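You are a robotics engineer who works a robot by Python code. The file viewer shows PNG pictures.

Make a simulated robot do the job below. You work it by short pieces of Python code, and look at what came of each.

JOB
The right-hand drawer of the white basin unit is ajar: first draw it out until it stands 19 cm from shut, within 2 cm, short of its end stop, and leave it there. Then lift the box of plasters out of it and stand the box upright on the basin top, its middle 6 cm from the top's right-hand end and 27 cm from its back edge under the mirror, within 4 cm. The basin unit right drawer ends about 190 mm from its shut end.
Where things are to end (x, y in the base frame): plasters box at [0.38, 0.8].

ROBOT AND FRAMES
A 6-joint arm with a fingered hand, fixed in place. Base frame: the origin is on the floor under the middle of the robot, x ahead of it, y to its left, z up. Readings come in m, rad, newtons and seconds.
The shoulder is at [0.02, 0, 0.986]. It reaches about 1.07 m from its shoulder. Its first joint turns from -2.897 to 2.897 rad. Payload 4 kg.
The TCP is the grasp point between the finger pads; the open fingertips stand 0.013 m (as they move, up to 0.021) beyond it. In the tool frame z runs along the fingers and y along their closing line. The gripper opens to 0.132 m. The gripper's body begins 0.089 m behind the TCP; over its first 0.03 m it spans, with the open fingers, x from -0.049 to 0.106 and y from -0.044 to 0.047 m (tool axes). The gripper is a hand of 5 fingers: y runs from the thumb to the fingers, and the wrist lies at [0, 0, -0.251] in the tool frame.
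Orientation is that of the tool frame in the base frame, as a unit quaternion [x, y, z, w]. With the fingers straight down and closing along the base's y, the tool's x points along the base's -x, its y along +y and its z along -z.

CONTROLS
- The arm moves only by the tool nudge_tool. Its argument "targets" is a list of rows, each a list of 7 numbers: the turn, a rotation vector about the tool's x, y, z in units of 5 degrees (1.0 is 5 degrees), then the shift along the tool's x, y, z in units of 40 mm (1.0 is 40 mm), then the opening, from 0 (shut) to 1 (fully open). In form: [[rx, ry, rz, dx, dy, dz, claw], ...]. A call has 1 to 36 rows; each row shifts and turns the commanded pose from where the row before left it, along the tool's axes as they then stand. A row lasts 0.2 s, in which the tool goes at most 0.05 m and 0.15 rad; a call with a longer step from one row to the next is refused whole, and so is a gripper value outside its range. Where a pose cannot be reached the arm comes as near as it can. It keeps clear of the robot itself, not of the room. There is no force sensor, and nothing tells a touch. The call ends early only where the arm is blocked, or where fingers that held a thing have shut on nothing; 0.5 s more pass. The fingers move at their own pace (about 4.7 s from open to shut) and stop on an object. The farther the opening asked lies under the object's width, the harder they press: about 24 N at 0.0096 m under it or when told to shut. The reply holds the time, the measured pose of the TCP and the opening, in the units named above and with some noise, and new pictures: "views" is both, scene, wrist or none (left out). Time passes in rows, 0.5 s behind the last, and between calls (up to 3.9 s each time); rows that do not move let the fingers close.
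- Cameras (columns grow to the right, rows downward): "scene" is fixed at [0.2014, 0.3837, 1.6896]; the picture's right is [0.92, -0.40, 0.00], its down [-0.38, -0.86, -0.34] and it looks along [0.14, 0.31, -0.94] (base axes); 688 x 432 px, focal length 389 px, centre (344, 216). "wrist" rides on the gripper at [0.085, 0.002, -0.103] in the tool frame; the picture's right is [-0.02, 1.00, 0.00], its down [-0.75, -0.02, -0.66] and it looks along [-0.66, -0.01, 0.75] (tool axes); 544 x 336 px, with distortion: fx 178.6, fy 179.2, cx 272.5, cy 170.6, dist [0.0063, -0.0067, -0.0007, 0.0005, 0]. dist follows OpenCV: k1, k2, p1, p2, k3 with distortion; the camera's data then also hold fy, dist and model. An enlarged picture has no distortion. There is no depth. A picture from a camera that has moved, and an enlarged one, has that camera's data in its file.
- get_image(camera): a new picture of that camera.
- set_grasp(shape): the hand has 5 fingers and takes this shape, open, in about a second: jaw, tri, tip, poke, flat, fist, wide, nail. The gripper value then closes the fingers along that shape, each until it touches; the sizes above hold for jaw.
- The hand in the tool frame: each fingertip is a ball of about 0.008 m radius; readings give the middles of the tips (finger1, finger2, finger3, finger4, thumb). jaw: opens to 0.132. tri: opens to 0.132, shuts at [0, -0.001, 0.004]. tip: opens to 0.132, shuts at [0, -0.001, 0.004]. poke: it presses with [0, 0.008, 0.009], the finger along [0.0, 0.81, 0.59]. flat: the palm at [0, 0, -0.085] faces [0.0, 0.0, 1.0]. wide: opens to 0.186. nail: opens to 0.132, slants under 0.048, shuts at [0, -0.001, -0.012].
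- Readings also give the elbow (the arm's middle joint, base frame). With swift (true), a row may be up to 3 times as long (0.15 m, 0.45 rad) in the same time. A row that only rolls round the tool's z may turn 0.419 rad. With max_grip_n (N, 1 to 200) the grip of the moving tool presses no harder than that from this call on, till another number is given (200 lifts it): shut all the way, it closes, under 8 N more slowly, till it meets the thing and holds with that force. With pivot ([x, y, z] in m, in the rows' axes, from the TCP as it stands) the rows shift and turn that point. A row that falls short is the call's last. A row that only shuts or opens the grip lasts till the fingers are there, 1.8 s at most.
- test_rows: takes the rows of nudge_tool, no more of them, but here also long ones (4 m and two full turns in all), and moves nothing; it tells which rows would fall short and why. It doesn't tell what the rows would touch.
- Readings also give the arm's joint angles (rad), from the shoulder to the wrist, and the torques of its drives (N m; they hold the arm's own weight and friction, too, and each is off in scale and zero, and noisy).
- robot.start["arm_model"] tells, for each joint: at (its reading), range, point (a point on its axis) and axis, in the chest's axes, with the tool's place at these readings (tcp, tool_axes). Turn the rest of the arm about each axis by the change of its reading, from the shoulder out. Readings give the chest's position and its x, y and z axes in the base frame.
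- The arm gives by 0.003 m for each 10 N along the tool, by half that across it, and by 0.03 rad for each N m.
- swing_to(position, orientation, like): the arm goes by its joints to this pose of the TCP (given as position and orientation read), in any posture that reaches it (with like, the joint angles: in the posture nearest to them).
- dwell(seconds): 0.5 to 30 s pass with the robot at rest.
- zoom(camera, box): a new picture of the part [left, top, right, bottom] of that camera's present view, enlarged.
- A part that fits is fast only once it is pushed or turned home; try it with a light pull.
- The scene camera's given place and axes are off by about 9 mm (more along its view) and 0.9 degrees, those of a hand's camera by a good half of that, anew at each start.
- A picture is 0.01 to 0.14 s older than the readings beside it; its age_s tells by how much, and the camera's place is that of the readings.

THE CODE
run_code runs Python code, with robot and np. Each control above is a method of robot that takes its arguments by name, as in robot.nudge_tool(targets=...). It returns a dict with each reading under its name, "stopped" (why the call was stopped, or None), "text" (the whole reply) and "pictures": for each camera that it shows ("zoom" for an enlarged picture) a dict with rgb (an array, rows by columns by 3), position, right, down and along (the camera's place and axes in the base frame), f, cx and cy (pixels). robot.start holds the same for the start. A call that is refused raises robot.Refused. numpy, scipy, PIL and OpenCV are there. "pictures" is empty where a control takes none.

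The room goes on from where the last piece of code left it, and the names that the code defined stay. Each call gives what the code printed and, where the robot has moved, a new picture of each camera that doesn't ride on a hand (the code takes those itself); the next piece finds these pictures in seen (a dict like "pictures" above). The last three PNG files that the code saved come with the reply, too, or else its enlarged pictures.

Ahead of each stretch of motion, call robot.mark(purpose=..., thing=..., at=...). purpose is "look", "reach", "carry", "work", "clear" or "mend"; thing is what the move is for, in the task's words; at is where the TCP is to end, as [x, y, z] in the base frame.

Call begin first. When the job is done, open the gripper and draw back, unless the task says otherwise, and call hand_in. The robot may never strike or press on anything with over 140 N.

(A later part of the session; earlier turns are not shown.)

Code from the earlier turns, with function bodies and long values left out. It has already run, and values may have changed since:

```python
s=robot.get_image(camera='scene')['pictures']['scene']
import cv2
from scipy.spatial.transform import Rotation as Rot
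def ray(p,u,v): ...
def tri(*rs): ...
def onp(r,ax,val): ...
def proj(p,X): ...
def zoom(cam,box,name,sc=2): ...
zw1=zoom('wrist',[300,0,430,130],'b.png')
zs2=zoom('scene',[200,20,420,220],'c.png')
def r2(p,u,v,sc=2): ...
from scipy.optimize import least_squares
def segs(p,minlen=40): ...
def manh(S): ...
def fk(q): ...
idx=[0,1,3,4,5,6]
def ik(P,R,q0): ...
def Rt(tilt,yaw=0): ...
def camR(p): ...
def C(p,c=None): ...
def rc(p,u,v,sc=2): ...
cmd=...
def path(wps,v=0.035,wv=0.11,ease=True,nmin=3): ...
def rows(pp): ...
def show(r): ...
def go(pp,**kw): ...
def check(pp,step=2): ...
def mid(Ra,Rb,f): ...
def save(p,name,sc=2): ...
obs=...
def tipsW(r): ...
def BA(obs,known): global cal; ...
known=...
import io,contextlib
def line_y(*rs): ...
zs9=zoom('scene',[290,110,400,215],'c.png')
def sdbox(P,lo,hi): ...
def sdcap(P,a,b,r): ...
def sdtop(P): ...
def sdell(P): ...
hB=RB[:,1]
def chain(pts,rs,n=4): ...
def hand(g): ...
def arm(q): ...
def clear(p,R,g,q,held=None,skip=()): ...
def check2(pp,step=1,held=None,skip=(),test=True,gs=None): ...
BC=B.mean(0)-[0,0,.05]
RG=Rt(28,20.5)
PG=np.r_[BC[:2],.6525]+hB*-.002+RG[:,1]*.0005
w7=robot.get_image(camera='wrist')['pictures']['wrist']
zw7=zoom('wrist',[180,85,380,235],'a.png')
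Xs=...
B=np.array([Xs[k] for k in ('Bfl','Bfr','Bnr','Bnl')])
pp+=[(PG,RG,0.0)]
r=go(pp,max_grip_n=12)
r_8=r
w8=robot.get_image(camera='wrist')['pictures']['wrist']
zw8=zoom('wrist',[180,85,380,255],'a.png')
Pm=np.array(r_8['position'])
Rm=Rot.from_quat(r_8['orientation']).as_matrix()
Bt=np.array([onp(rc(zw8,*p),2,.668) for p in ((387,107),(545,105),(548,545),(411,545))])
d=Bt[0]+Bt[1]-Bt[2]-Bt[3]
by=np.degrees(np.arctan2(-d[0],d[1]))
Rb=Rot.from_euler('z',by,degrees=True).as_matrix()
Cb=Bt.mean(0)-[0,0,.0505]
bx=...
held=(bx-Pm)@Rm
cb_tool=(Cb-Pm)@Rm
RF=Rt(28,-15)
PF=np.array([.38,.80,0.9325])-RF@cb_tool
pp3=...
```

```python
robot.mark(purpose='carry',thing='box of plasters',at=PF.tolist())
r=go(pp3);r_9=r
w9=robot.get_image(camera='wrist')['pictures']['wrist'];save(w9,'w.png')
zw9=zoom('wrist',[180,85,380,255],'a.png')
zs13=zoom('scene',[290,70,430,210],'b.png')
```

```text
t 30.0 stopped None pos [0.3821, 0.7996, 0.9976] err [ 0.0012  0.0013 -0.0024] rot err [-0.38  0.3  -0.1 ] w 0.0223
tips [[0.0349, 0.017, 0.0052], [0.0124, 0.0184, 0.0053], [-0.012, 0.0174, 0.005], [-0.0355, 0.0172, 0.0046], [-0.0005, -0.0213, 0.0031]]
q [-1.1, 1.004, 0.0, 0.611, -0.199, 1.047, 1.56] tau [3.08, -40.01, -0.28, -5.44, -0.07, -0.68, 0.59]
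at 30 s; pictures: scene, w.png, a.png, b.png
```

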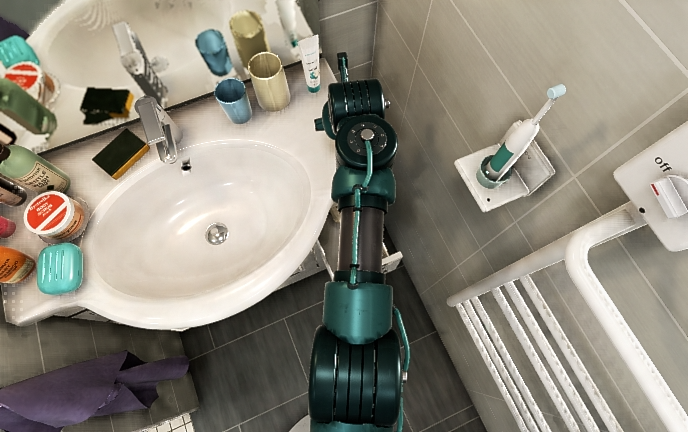

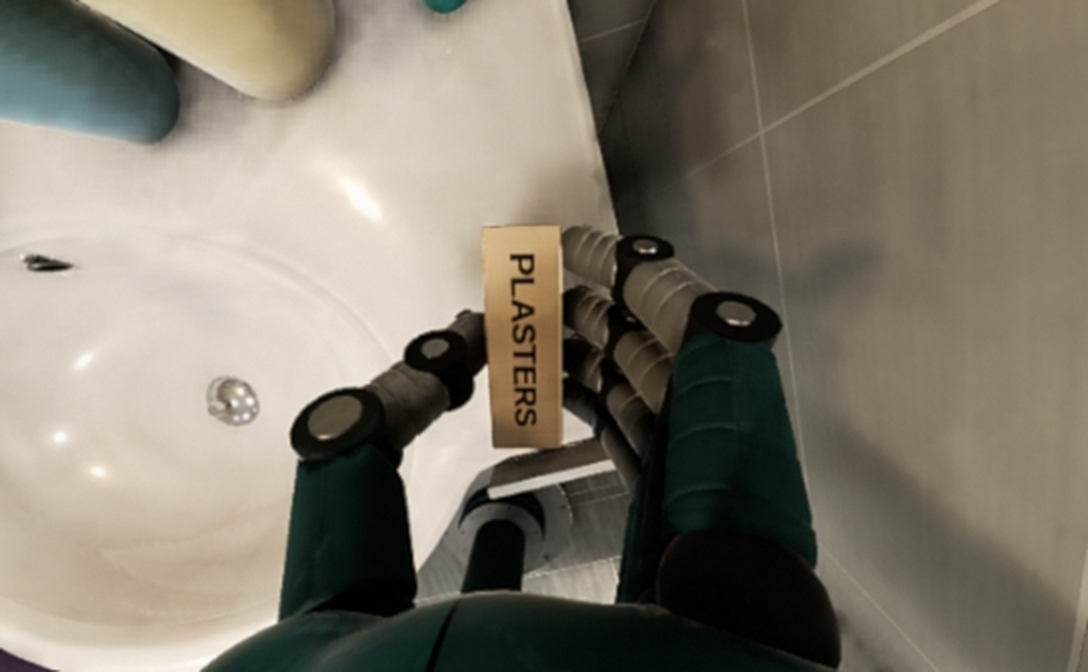

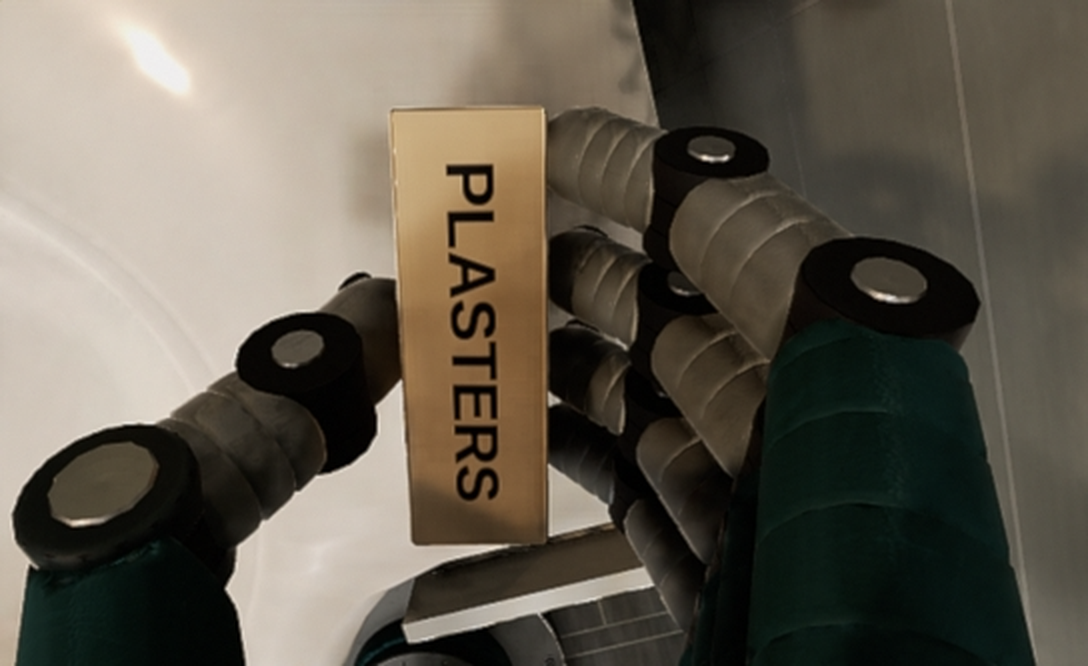

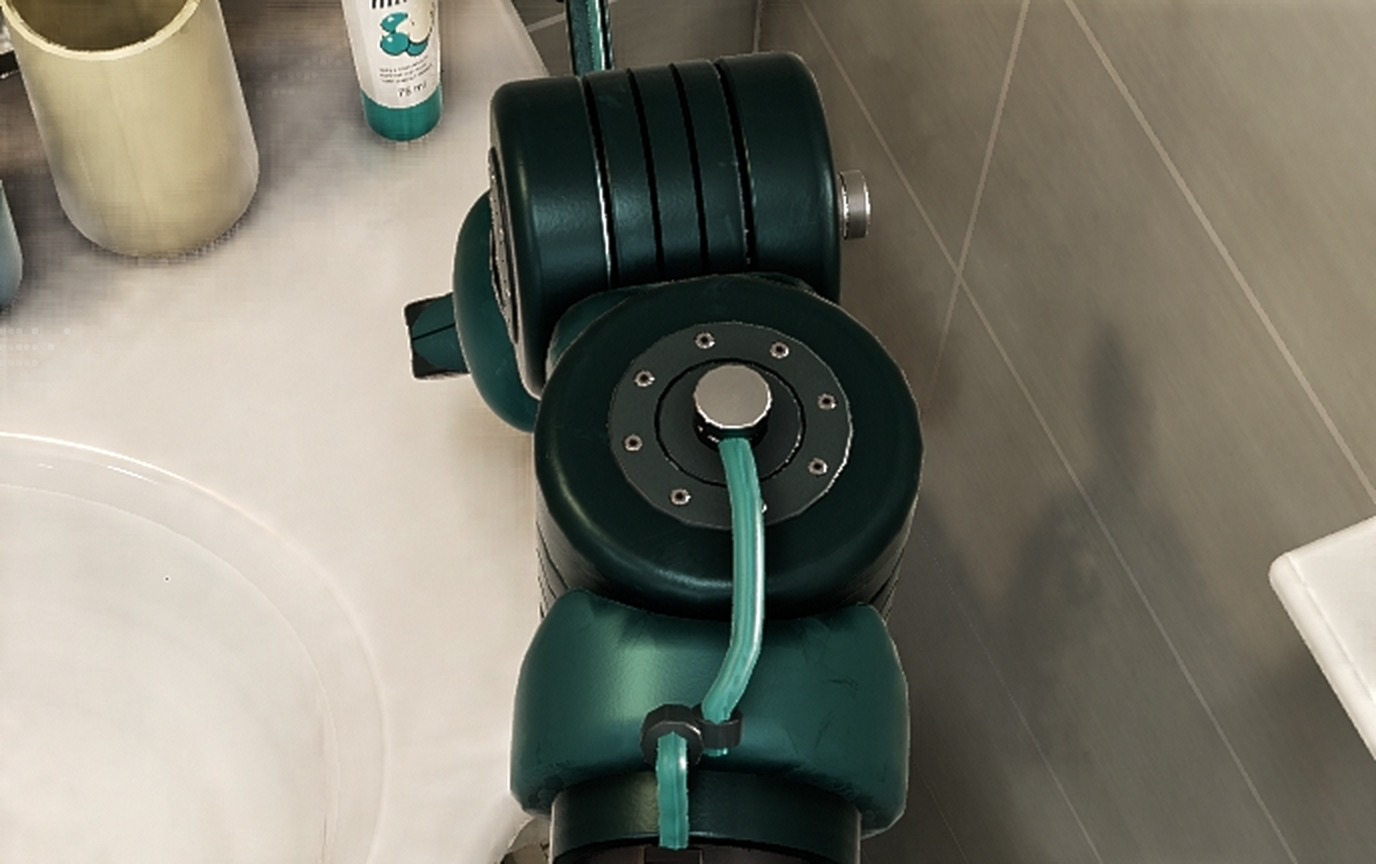

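```python
zw10=zoom('wrist',[100,0,260,90],'a.png')
zw11=zoom('wrist',[0,0,330,230],'b.png')
zs14=zoom('scene',[245,70,330,125],'c.png')
print('right edge',line_y(rc(w9,590,120),rc(zs2,900,440)),line_y(rc(w9,590,120),rc(zw1,900,641)),line_y(rc(zw9,645,60),rc(zs9,900,290)),line_y(rc(zw9,645,60),rc(zw1,900,641)))
```

```text
right edge (array([0.4324, 0.9277]), array([0., 0.])) (array([0.4374, 0.9006]), array([ 0., -0.])) (array([0.4398, 0.8989]), array([0., 0.])) (array([0.4408, 0.8939]), array([-0., -0.]))
at 30 s; pictures: a.png, b.png, c.png
```

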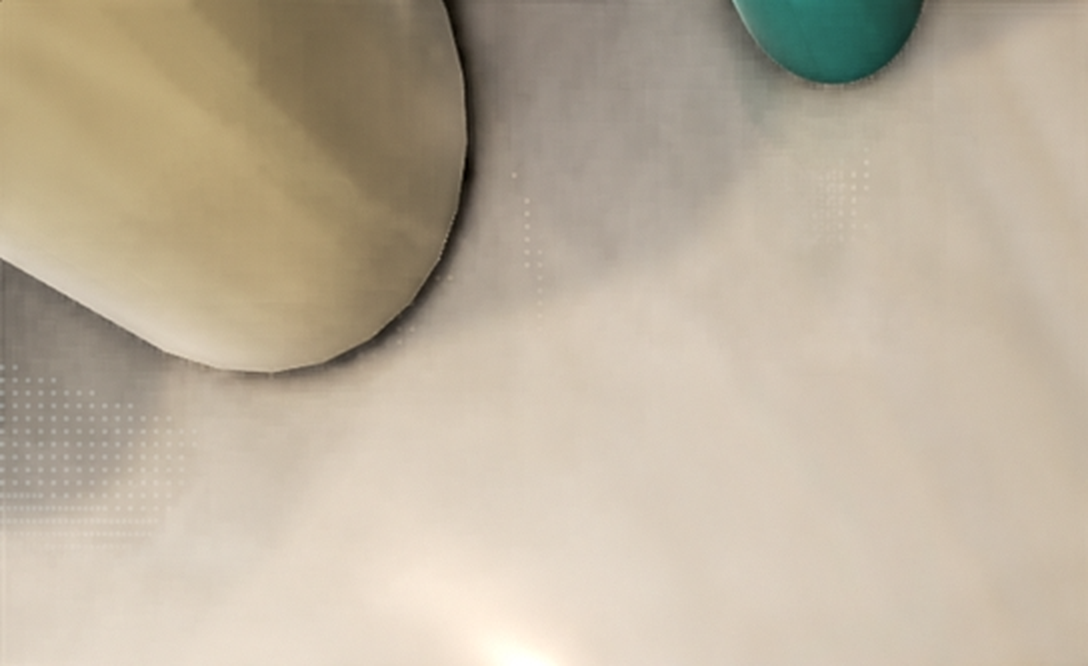

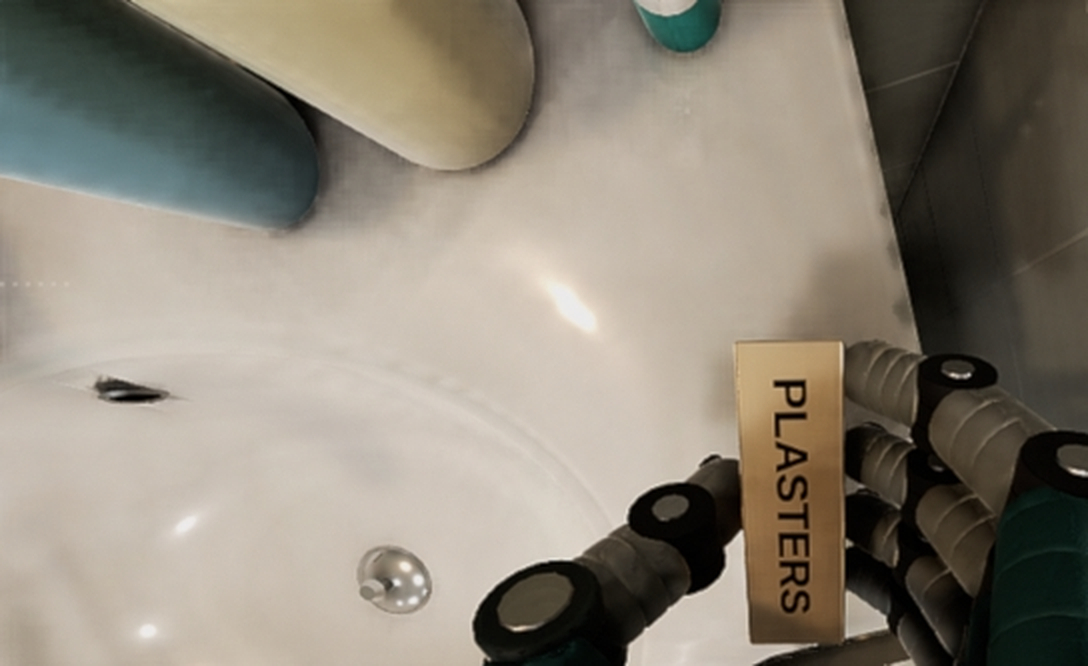

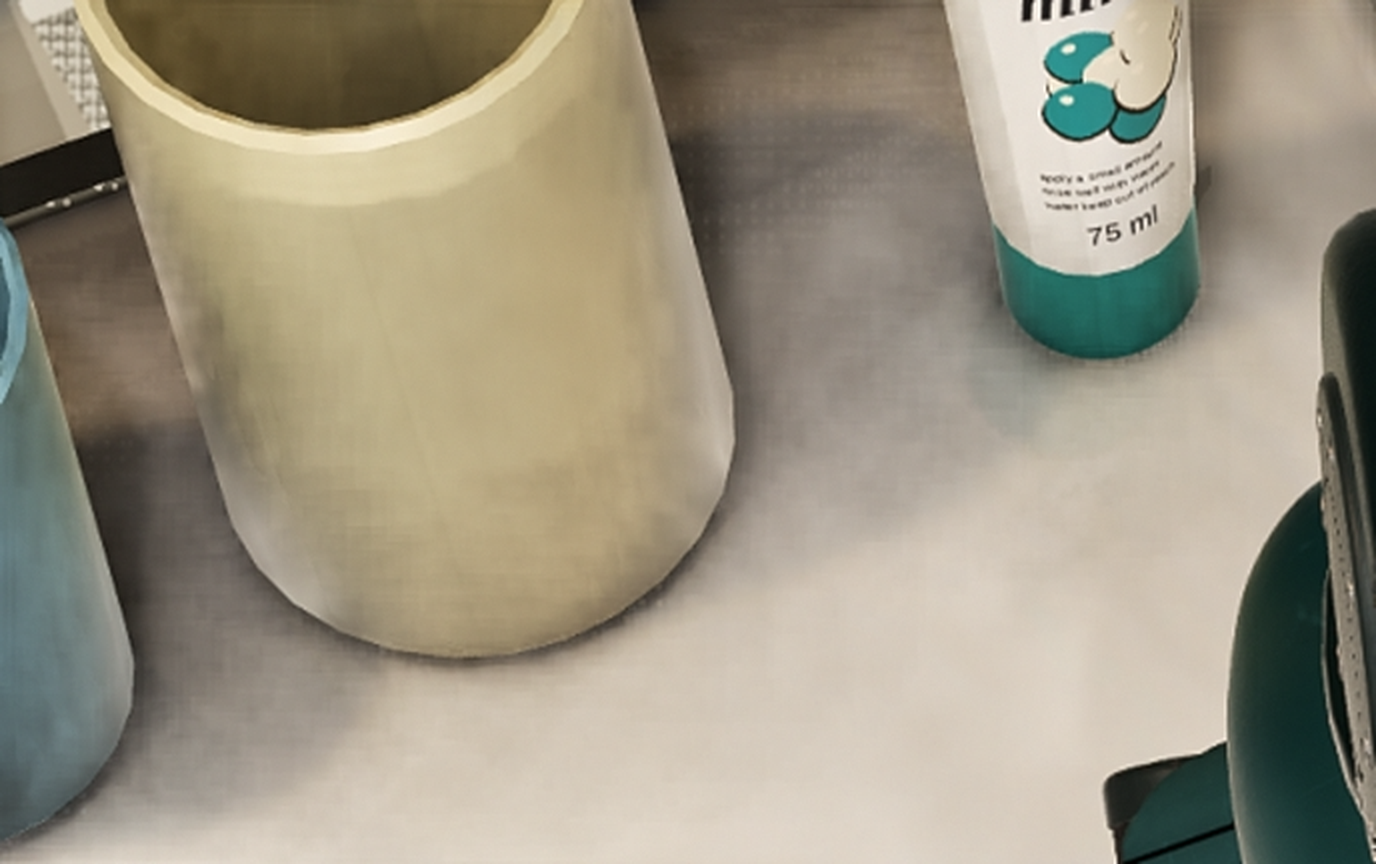

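```python
def circ(sets,x0):
    rs=[rc(p,u,v) for p,L in sets for u,v in L]
    f=lambda x:np.array([np.linalg.norm(onp(r_,2,x[2])[:2]-x[:2])-x[3] for r_ in rs])
    o=least_squares(f,x0);return o.x,np.abs(o.fun).max()
print('yellow',circ([(zw10,[(215,367),(270,372),(325,362),(375,335),(412,302),(441,258),(460,203),(467,140),(463,75)]),(zs14,[(260,570),(295,603),(340,630),(400,650),(470,657),(540,648),(605,623),(660,585),(705,530),(728,475)])],[.28,1,.88,.04]))
print('cap',circ([(zw10,[(765,50),(795,73),(835,84),(870,76),(900,52),(918,20)]),(zs14,[(1020,325),(1055,349),(1100,358),(1145,348),(1180,322),(1197,292)])],[.38,1,.88,.015]))
print('blue',circ([(zw11,[(283,229),(300,220),(312,202),(318,175),(314,143),(302,118)]),(zs2,[(350,440),(382,449),(410,443),(430,425),(438,405)]),(zs14,[(50,815),(100,770),(128,712)])],[.18,1,.88,.03]))
for zz in (.87,.88,.89,.90):
    a=np.array([onp(rc(zs9,*p),2,zz) for p in [(10,266),(90,285),(170,320),(240,368),(300,420),(350,480),(385,540),(405,600),(412,660)]])
    b=np.array([onp(rc(zw11,*p),2,zz) for p in [(340,342),(430,370),(500,408),(560,458),(600,508)]])
    from scipy.interpolate import interp1d
    aa=interp1d(np.arange(len(a)),a,axis=0,kind='cubic')(np.linspace(0,len(a)-1,300))
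    print(zz,[round(float(np.linalg.norm(aa-x,axis=1).min())*1000,1) for x in b])
def edge(p,u,v,hw=10):
    g=p['rgb'].astype(float).mean(2);u=int(u/2);v=int(v/2);row=g[v,u-hw:u+hw+1];d=-np.diff(row);i=d.argmax();j=np.arange(max(i-2,0),min(i+3,len(d)));ww=np.maximum(d[j],0)
    return ray(C(p),u-hw+.5+(j*ww).sum()/ww.sum(),v)
for zz in (.87,.88,.89):
    print(zz,[onp(r_,2,zz)[:2].round(4).tolist() for r_ in (edge(zw11,850,40),edge(zw11,880,180),edge(zw11,912,310),edge(zs2,800,250),edge(zs2,900,440),edge(zs9,800,100),edge(zs9,900,290),rc(zw1,900,641))])
print('overflow',tri(rc(zw11,133,394),rc(zs2,153,636)),'drain',tri(rc(zw11,395,579),rc(s,435,467)))
print('tau',r_9['joint torques'])
```

```text
yellow (array([0.2784, 0.9898, 0.9036, 0.0402]), np.float64(0.0016322135486500147))
cap (array([0.3779, 0.9763, 0.9063, 0.0153]), np.float64(0.001682856070756078))
blue (array([0.1871, 0.9813, 0.8997, 0.0274]), np.float64(0.0026350397784023934))
0.87 [51.7, 23.6, 25.0, 22.8, 21.2]
0.88 [43.0, 16.1, 16.6, 14.7, 14.0]
0.89 [34.8, 8.4, 8.2, 6.5, 6.6]
0.9 [27.5, 0.6, 0.2, 1.7, 1.0]
0.87 [[0.445, 0.9664], [0.4452, 0.9084], [0.4452, 0.8482], [0.4478, 1.0101], [0.4477, 0.8657], [0.4477, 0.8647], [0.4477, 0.7938], [0.4529, 0.8129]]
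0.88 [[0.4431, 0.961], [0.4432, 0.9051], [0.4433, 0.8473], [0.4448, 1.0026], [0.4447, 0.86], [0.4448, 0.859], [0.4448, 0.7889], [0.4478, 0.8032]]
0.89 [[0.4412, 0.9555], [0.4413, 0.9019], [0.4414, 0.8464], [0.4419, 0.9951], [0.4418, 0.8542], [0.4418, 0.8532], [0.4418, 0.7841], [0.4428, 0.7935]]
overflow (array([0.0184, 0.925 , 0.8555]), [0.0012423790348191955, 0.0012423790348194234]) drain (array([0.0198, 0.7717, 0.7674]), [0.0004777757100579274, 0.0004777757100579633])
tau [3.08, -40.01, -0.28, -5.44, -0.07, -0.68, 0.59]
at 30 s; pictures: none, as the robot has not moved
```

```python
PD=np.array([0.3803,0.7975,0.9850])
robot.mark(purpose='carry',thing='box of plasters',at=PD.tolist())
pp=path([(PD,RF,0)],v=0.005)
r=go(pp);r_10=r
zw12=zoom('wrist',[180,85,380,255],'a.png')
for i in range(3):
    a=robot.get_image(camera='wrist');print(a.get('position'),a.get('joint torques'))
```

```text
t 31.5 stopped None pos [0.381, 0.7977, 0.9836] err [ 0.0007  0.0002 -0.0014] rot err [-0.23  0.28 -0.1 ] w 0.0223
tips [[0.0349, 0.017, 0.0052], [0.0124, 0.0184, 0.0053], [-0.012, 0.0174, 0.005], [-0.0355, 0.0172, 0.0046], [-0.0005, -0.0213, 0.0031]]
q [-1.101, 0.988, 0.0, 0.686, -0.178, 0.988, 1.539] tau [3.35, -40.02, 0.36, -5.57, -0.04, -0.71, 0.57]
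None None
None None
None None
at 32 s; pictures: scene, a.png
```

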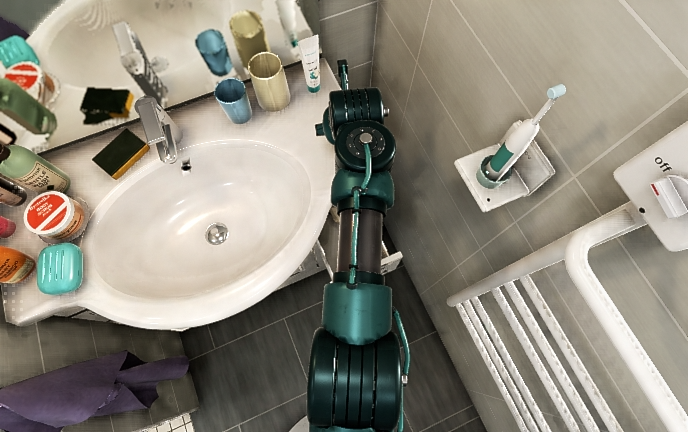

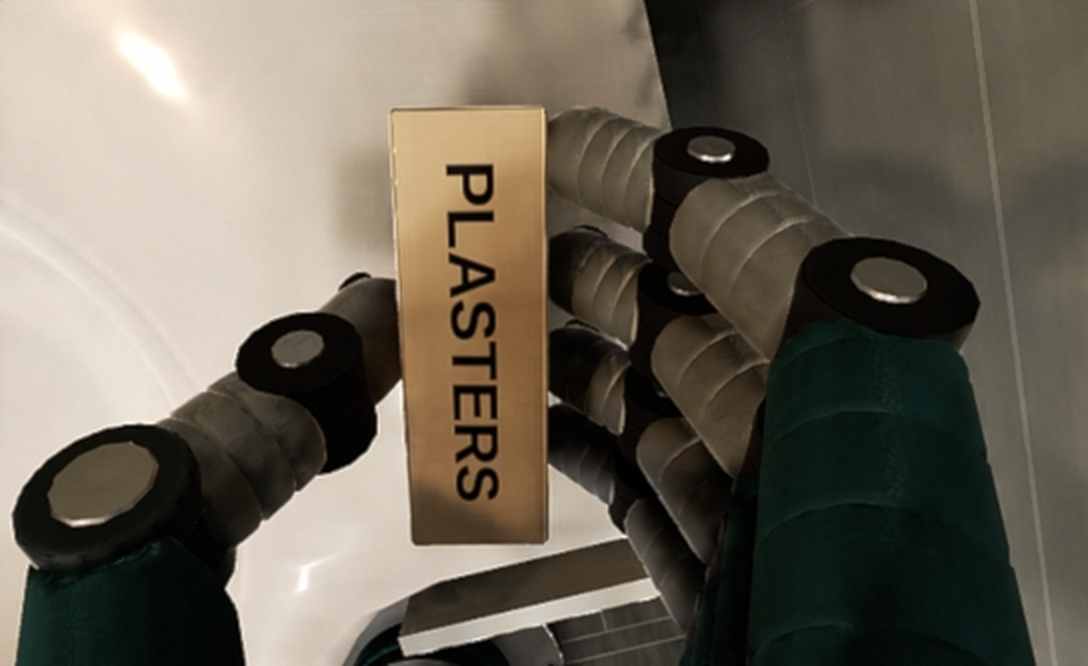

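```python
PD=PD-[0,0,0.004]
robot.mark(purpose='carry',thing='box of plasters',at=PD.tolist())
r=go(path([(PD,RF,0)],v=0.005,nmin=2,ease=False));r_11=r
zw13=zoom('wrist',[180,85,380,255],'a.png')
def aff(a,b):
    A=cv2.cvtColor(a['rgb'],cv2.COLOR_RGB2GRAY).astype(np.float32)[70:262,210:265];B=cv2.cvtColor(b['rgb'],cv2.COLOR_RGB2GRAY).astype(np.float32)[70:262,210:265]
    A=A/cv2.GaussianBlur(A,(0,0),6);B=B/cv2.GaussianBlur(B,(0,0),6)
    return cv2.findTransformECC(A,B,np.eye(2,3,dtype=np.float32),cv2.MOTION_AFFINE)
print(aff(zw9,zw12),aff(zw12,zw13))
```

```text
t 32.1 stopped None pos [0.3802, 0.7974, 0.9825] err [-0.0001 -0.0001  0.0015] rot err [-0.07  0.26 -0.09] w 0.0224
tips [[0.0349, 0.017, 0.0052], [0.0119, 0.0162, 0.0052], [-0.012, 0.0174, 0.005], [-0.0355, 0.0172, 0.0046], [-0.0005, -0.0213, 0.0031]]
q [-1.101, 0.986, 0.0, 0.695, -0.176, 0.977, 1.536] tau [3.08, -35.28, -0.67, -3.87, 0.02, -0.12, 0.68]
(0.9993411361934139, array([[ 1.    , -0.0001,  0.0058],
       [-0.0002,  1.0001, -0.0105]], dtype=float32)) (0.9857655137989749, array([[ 1.0038, -0.0014, -0.361 ],
       [ 0.0011,  1.003 , -0.0465]], dtype=float32))
at 32 s; pictures: scene, a.png
```

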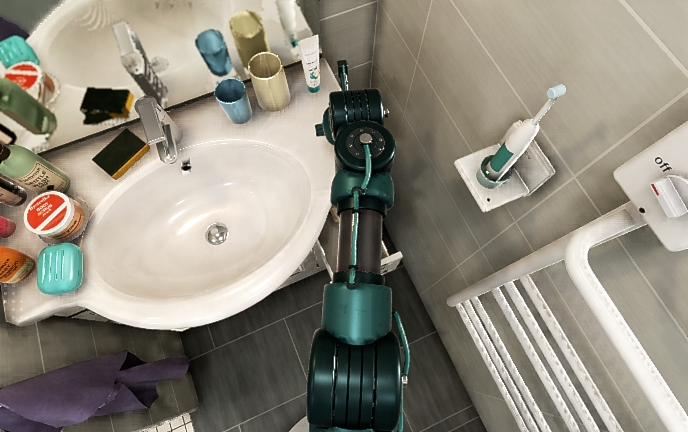

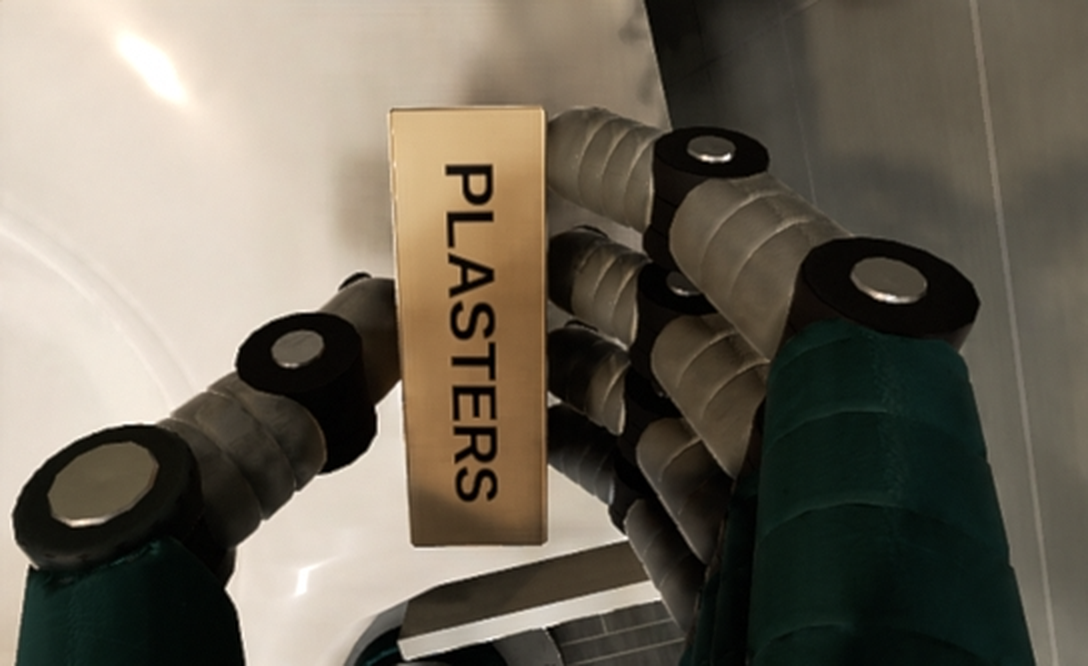

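```python
hF=Rot.from_euler('z',-15,degrees=True).apply([0,1,0])
P1=PD-0.025*hF+[0,0,0.05];P2=PD-0.11*hF+[-0.015,0,0.105]
cmd['g']=0.42
pp=[(PD.copy(),RF,0.42)]+path([(P1,RF,0.58),(P2,Rt(34,-15),0.8)],v=0.022)
cmd['g']=0.0
check2(pp,step=2,skip=('box',),test=False)
q=cmd['q']
for p,R,g in pp:
    q,e=ik(p,R,q);assert e<1e-3 and clear(p,R,g,q,skip=('box',))[0][0]>30
robot.mark(purpose='clear',thing='box of plasters',at=P2.tolist())
r=go(pp);r_12=r
w12=robot.get_image(camera='wrist')['pictures']['wrist'];save(w12,'w.png')
zw14=zoom('wrist',[170,10,390,190],'a.png')
zs15=zoom('scene',[270,110,450,310],'b.png')
```

```text
0 [0.38  0.798 0.981] 0.42 e 0.0 [-1.1   0.98  0.71 -0.17  0.96  1.53] [(67, 'top'), (92, 'apron'), (98, 'bowl'), (112, 'cups')]
2 [0.379 0.79  1.002] 0.48 e 0.0 [-1.1   0.95  0.71 -0.18  0.99  1.53] [(88, 'top'), (111, 'bowl'), (112, 'shelf'), (113, 'apron')]
4 [0.373 0.771 1.034] 0.59 e 0.0 [-1.09  0.87  0.8  -0.18  0.99  1.53] [(108, 'shelf'), (120, 'top'), (135, 'bowl'), (140, 'wall')]
6 [0.363 0.744 1.059] 0.67 e 0.0 [-1.09  0.75  0.98 -0.18  0.89  1.52] [(109, 'shelf'), (145, 'top'), (147, 'rail'), (148, 'wall')]
8 [0.347 0.711 1.079] 0.76 e 0.0 [-1.08  0.61  1.2  -0.17  0.76  1.5 ] [(101, 'shelf'), (140, 'rail'), (161, 'wall'), (165, 'top')]
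10 [0.337 0.691 1.086] 0.8 e 0.0 [-1.08  0.54  1.31 -0.17  0.7   1.49] [(101, 'shelf'), (137, 'rail'), (169, 'wall'), (176, 'top')]
t 36.1 stopped None pos [0.3379, 0.6919, 1.0855] err [ 0.0011  0.0007 -0.0005] rot err [-0.15  0.26 -0.21] w 0.0993
tips [[0.035, 0.0599, 0.005], [0.0121, 0.0604, 0.004], [-0.0121, 0.0602, 0.005], [-0.0353, 0.0601, 0.0061], [0.0, -0.0615, 0.0039]]
q [-1.08, 0.543, 0.0, 1.307, -0.168, 0.707, 1.492] tau [2.77, -29.32, 0.12, -5.41, -0.33, -0.61, 0.69]
at 36 s; pictures: scene, w.png, a.png, b.png
```

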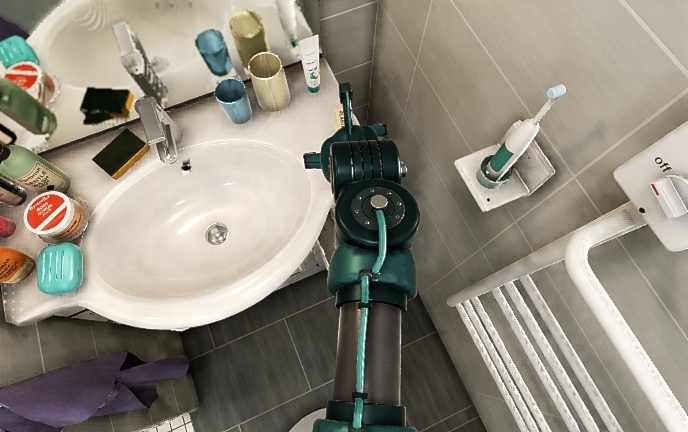

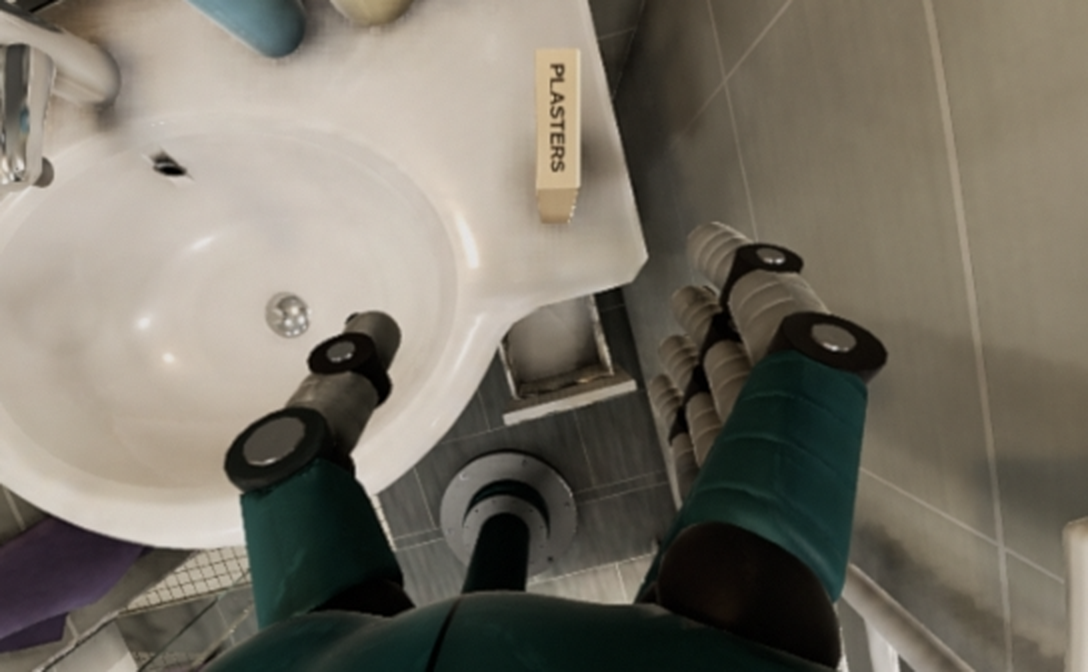

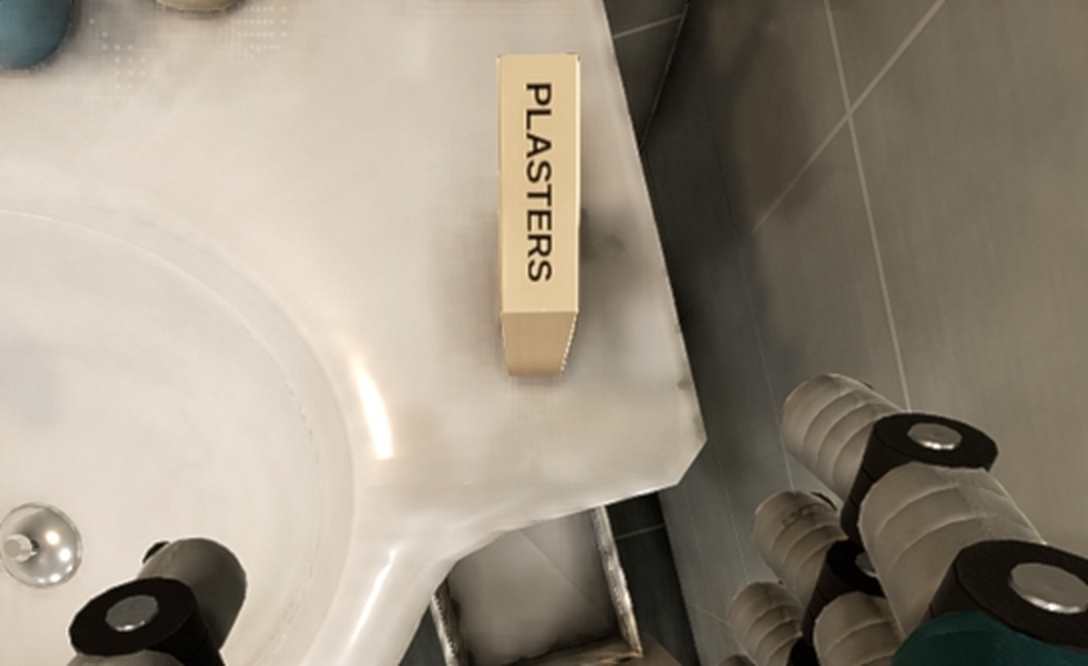

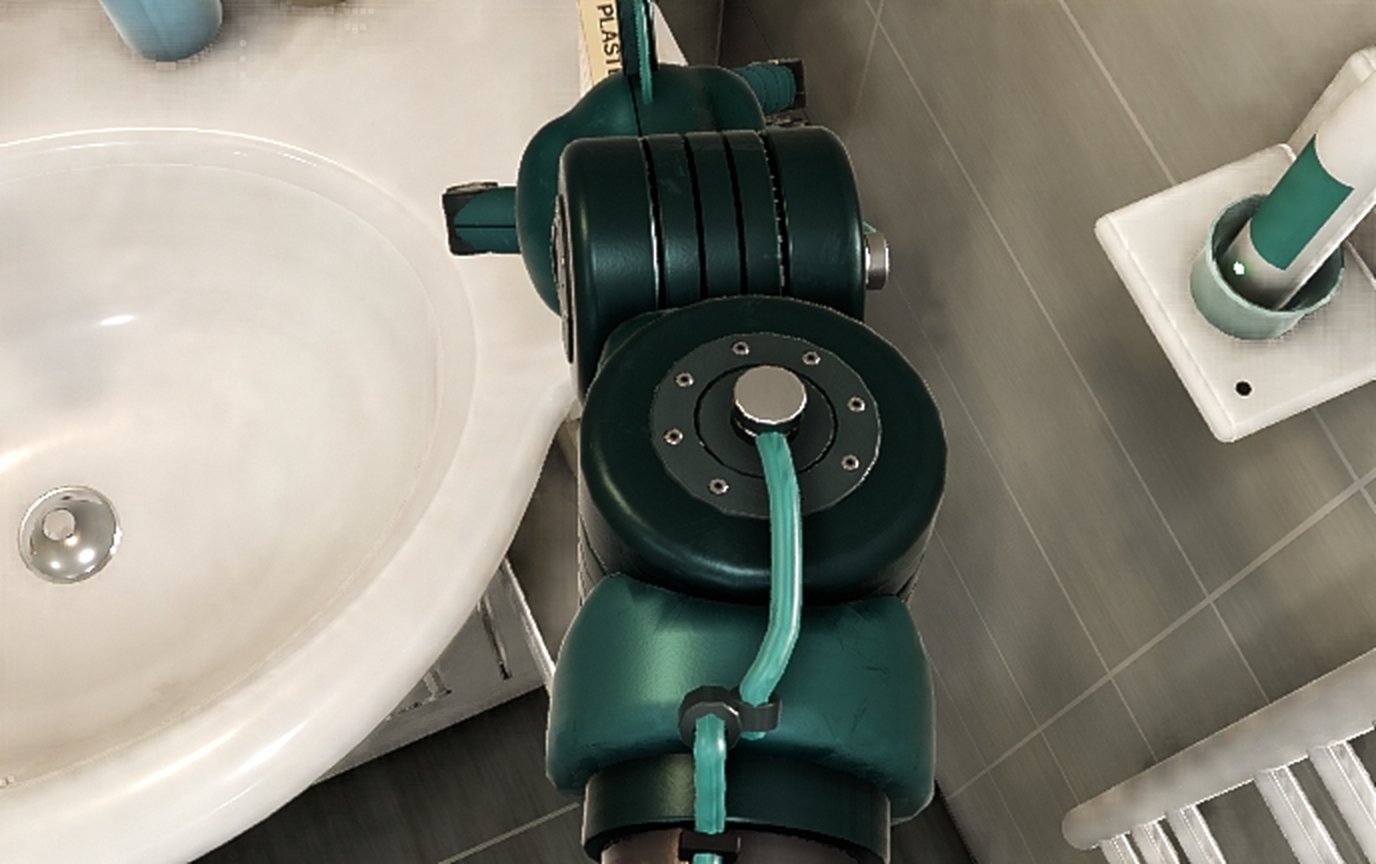

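```python
Bt=np.array([onp(rc(zw14,*p),2,.999) for p in ((498,56),(579,54),(577,312),(501,312))]);print(Bt.mean(0),np.linalg.norm(Bt-np.roll(Bt,1,0),axis=1))
print('right end',onp(rc(zw14,668,280),2,.895),'back edge',onp(rc(zs2,750,165),2,.899))
print('drawer inner top',onp(rc(w12,503,414),2,.709),onp(rc(w12,634,380),2,.709),'before',Xs['ftil2'],Xs['ftir2'])
zw15=zoom('wrist',[230,135,340,225],'a.png')
```

```text
[0.3788 0.7994 0.999 ] [0.0745 0.0246 0.0749 0.0241]
right end [0.4401 0.7893 0.895 ] back edge [0.4375 1.0561 0.899 ]
drawer inner top [0.2354 0.5597 0.709 ] [0.4331 0.558  0.709 ] before [0.2339 0.5557 0.7075] [0.4342 0.5552 0.7079]
at 36 s; pictures: a.png
```

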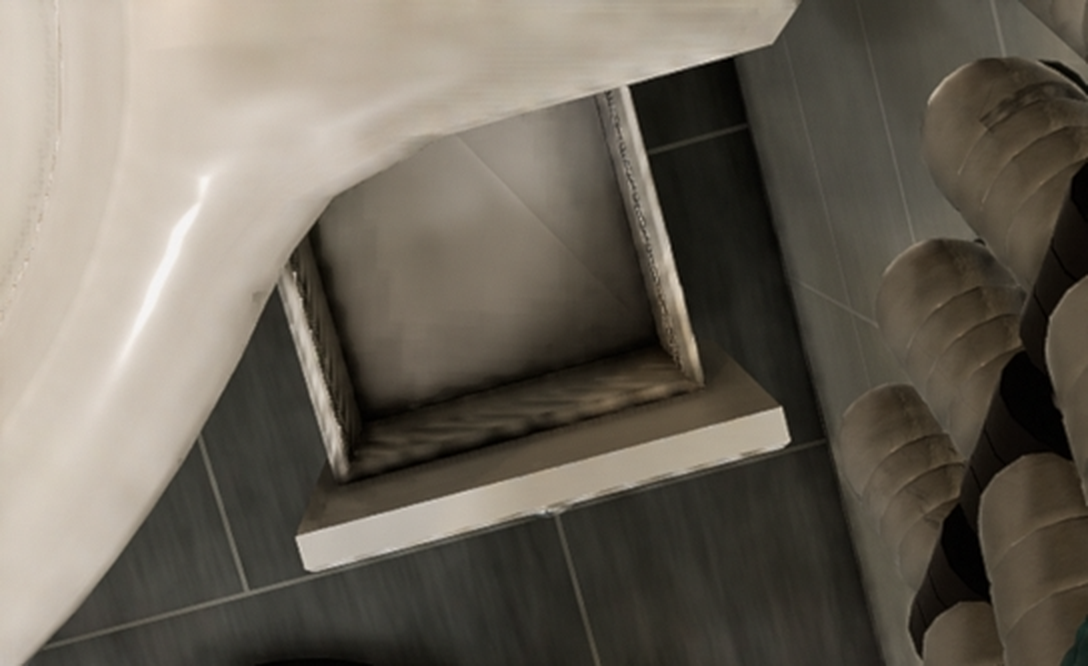

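Request:
hand_in()

```text
Handed in.
```

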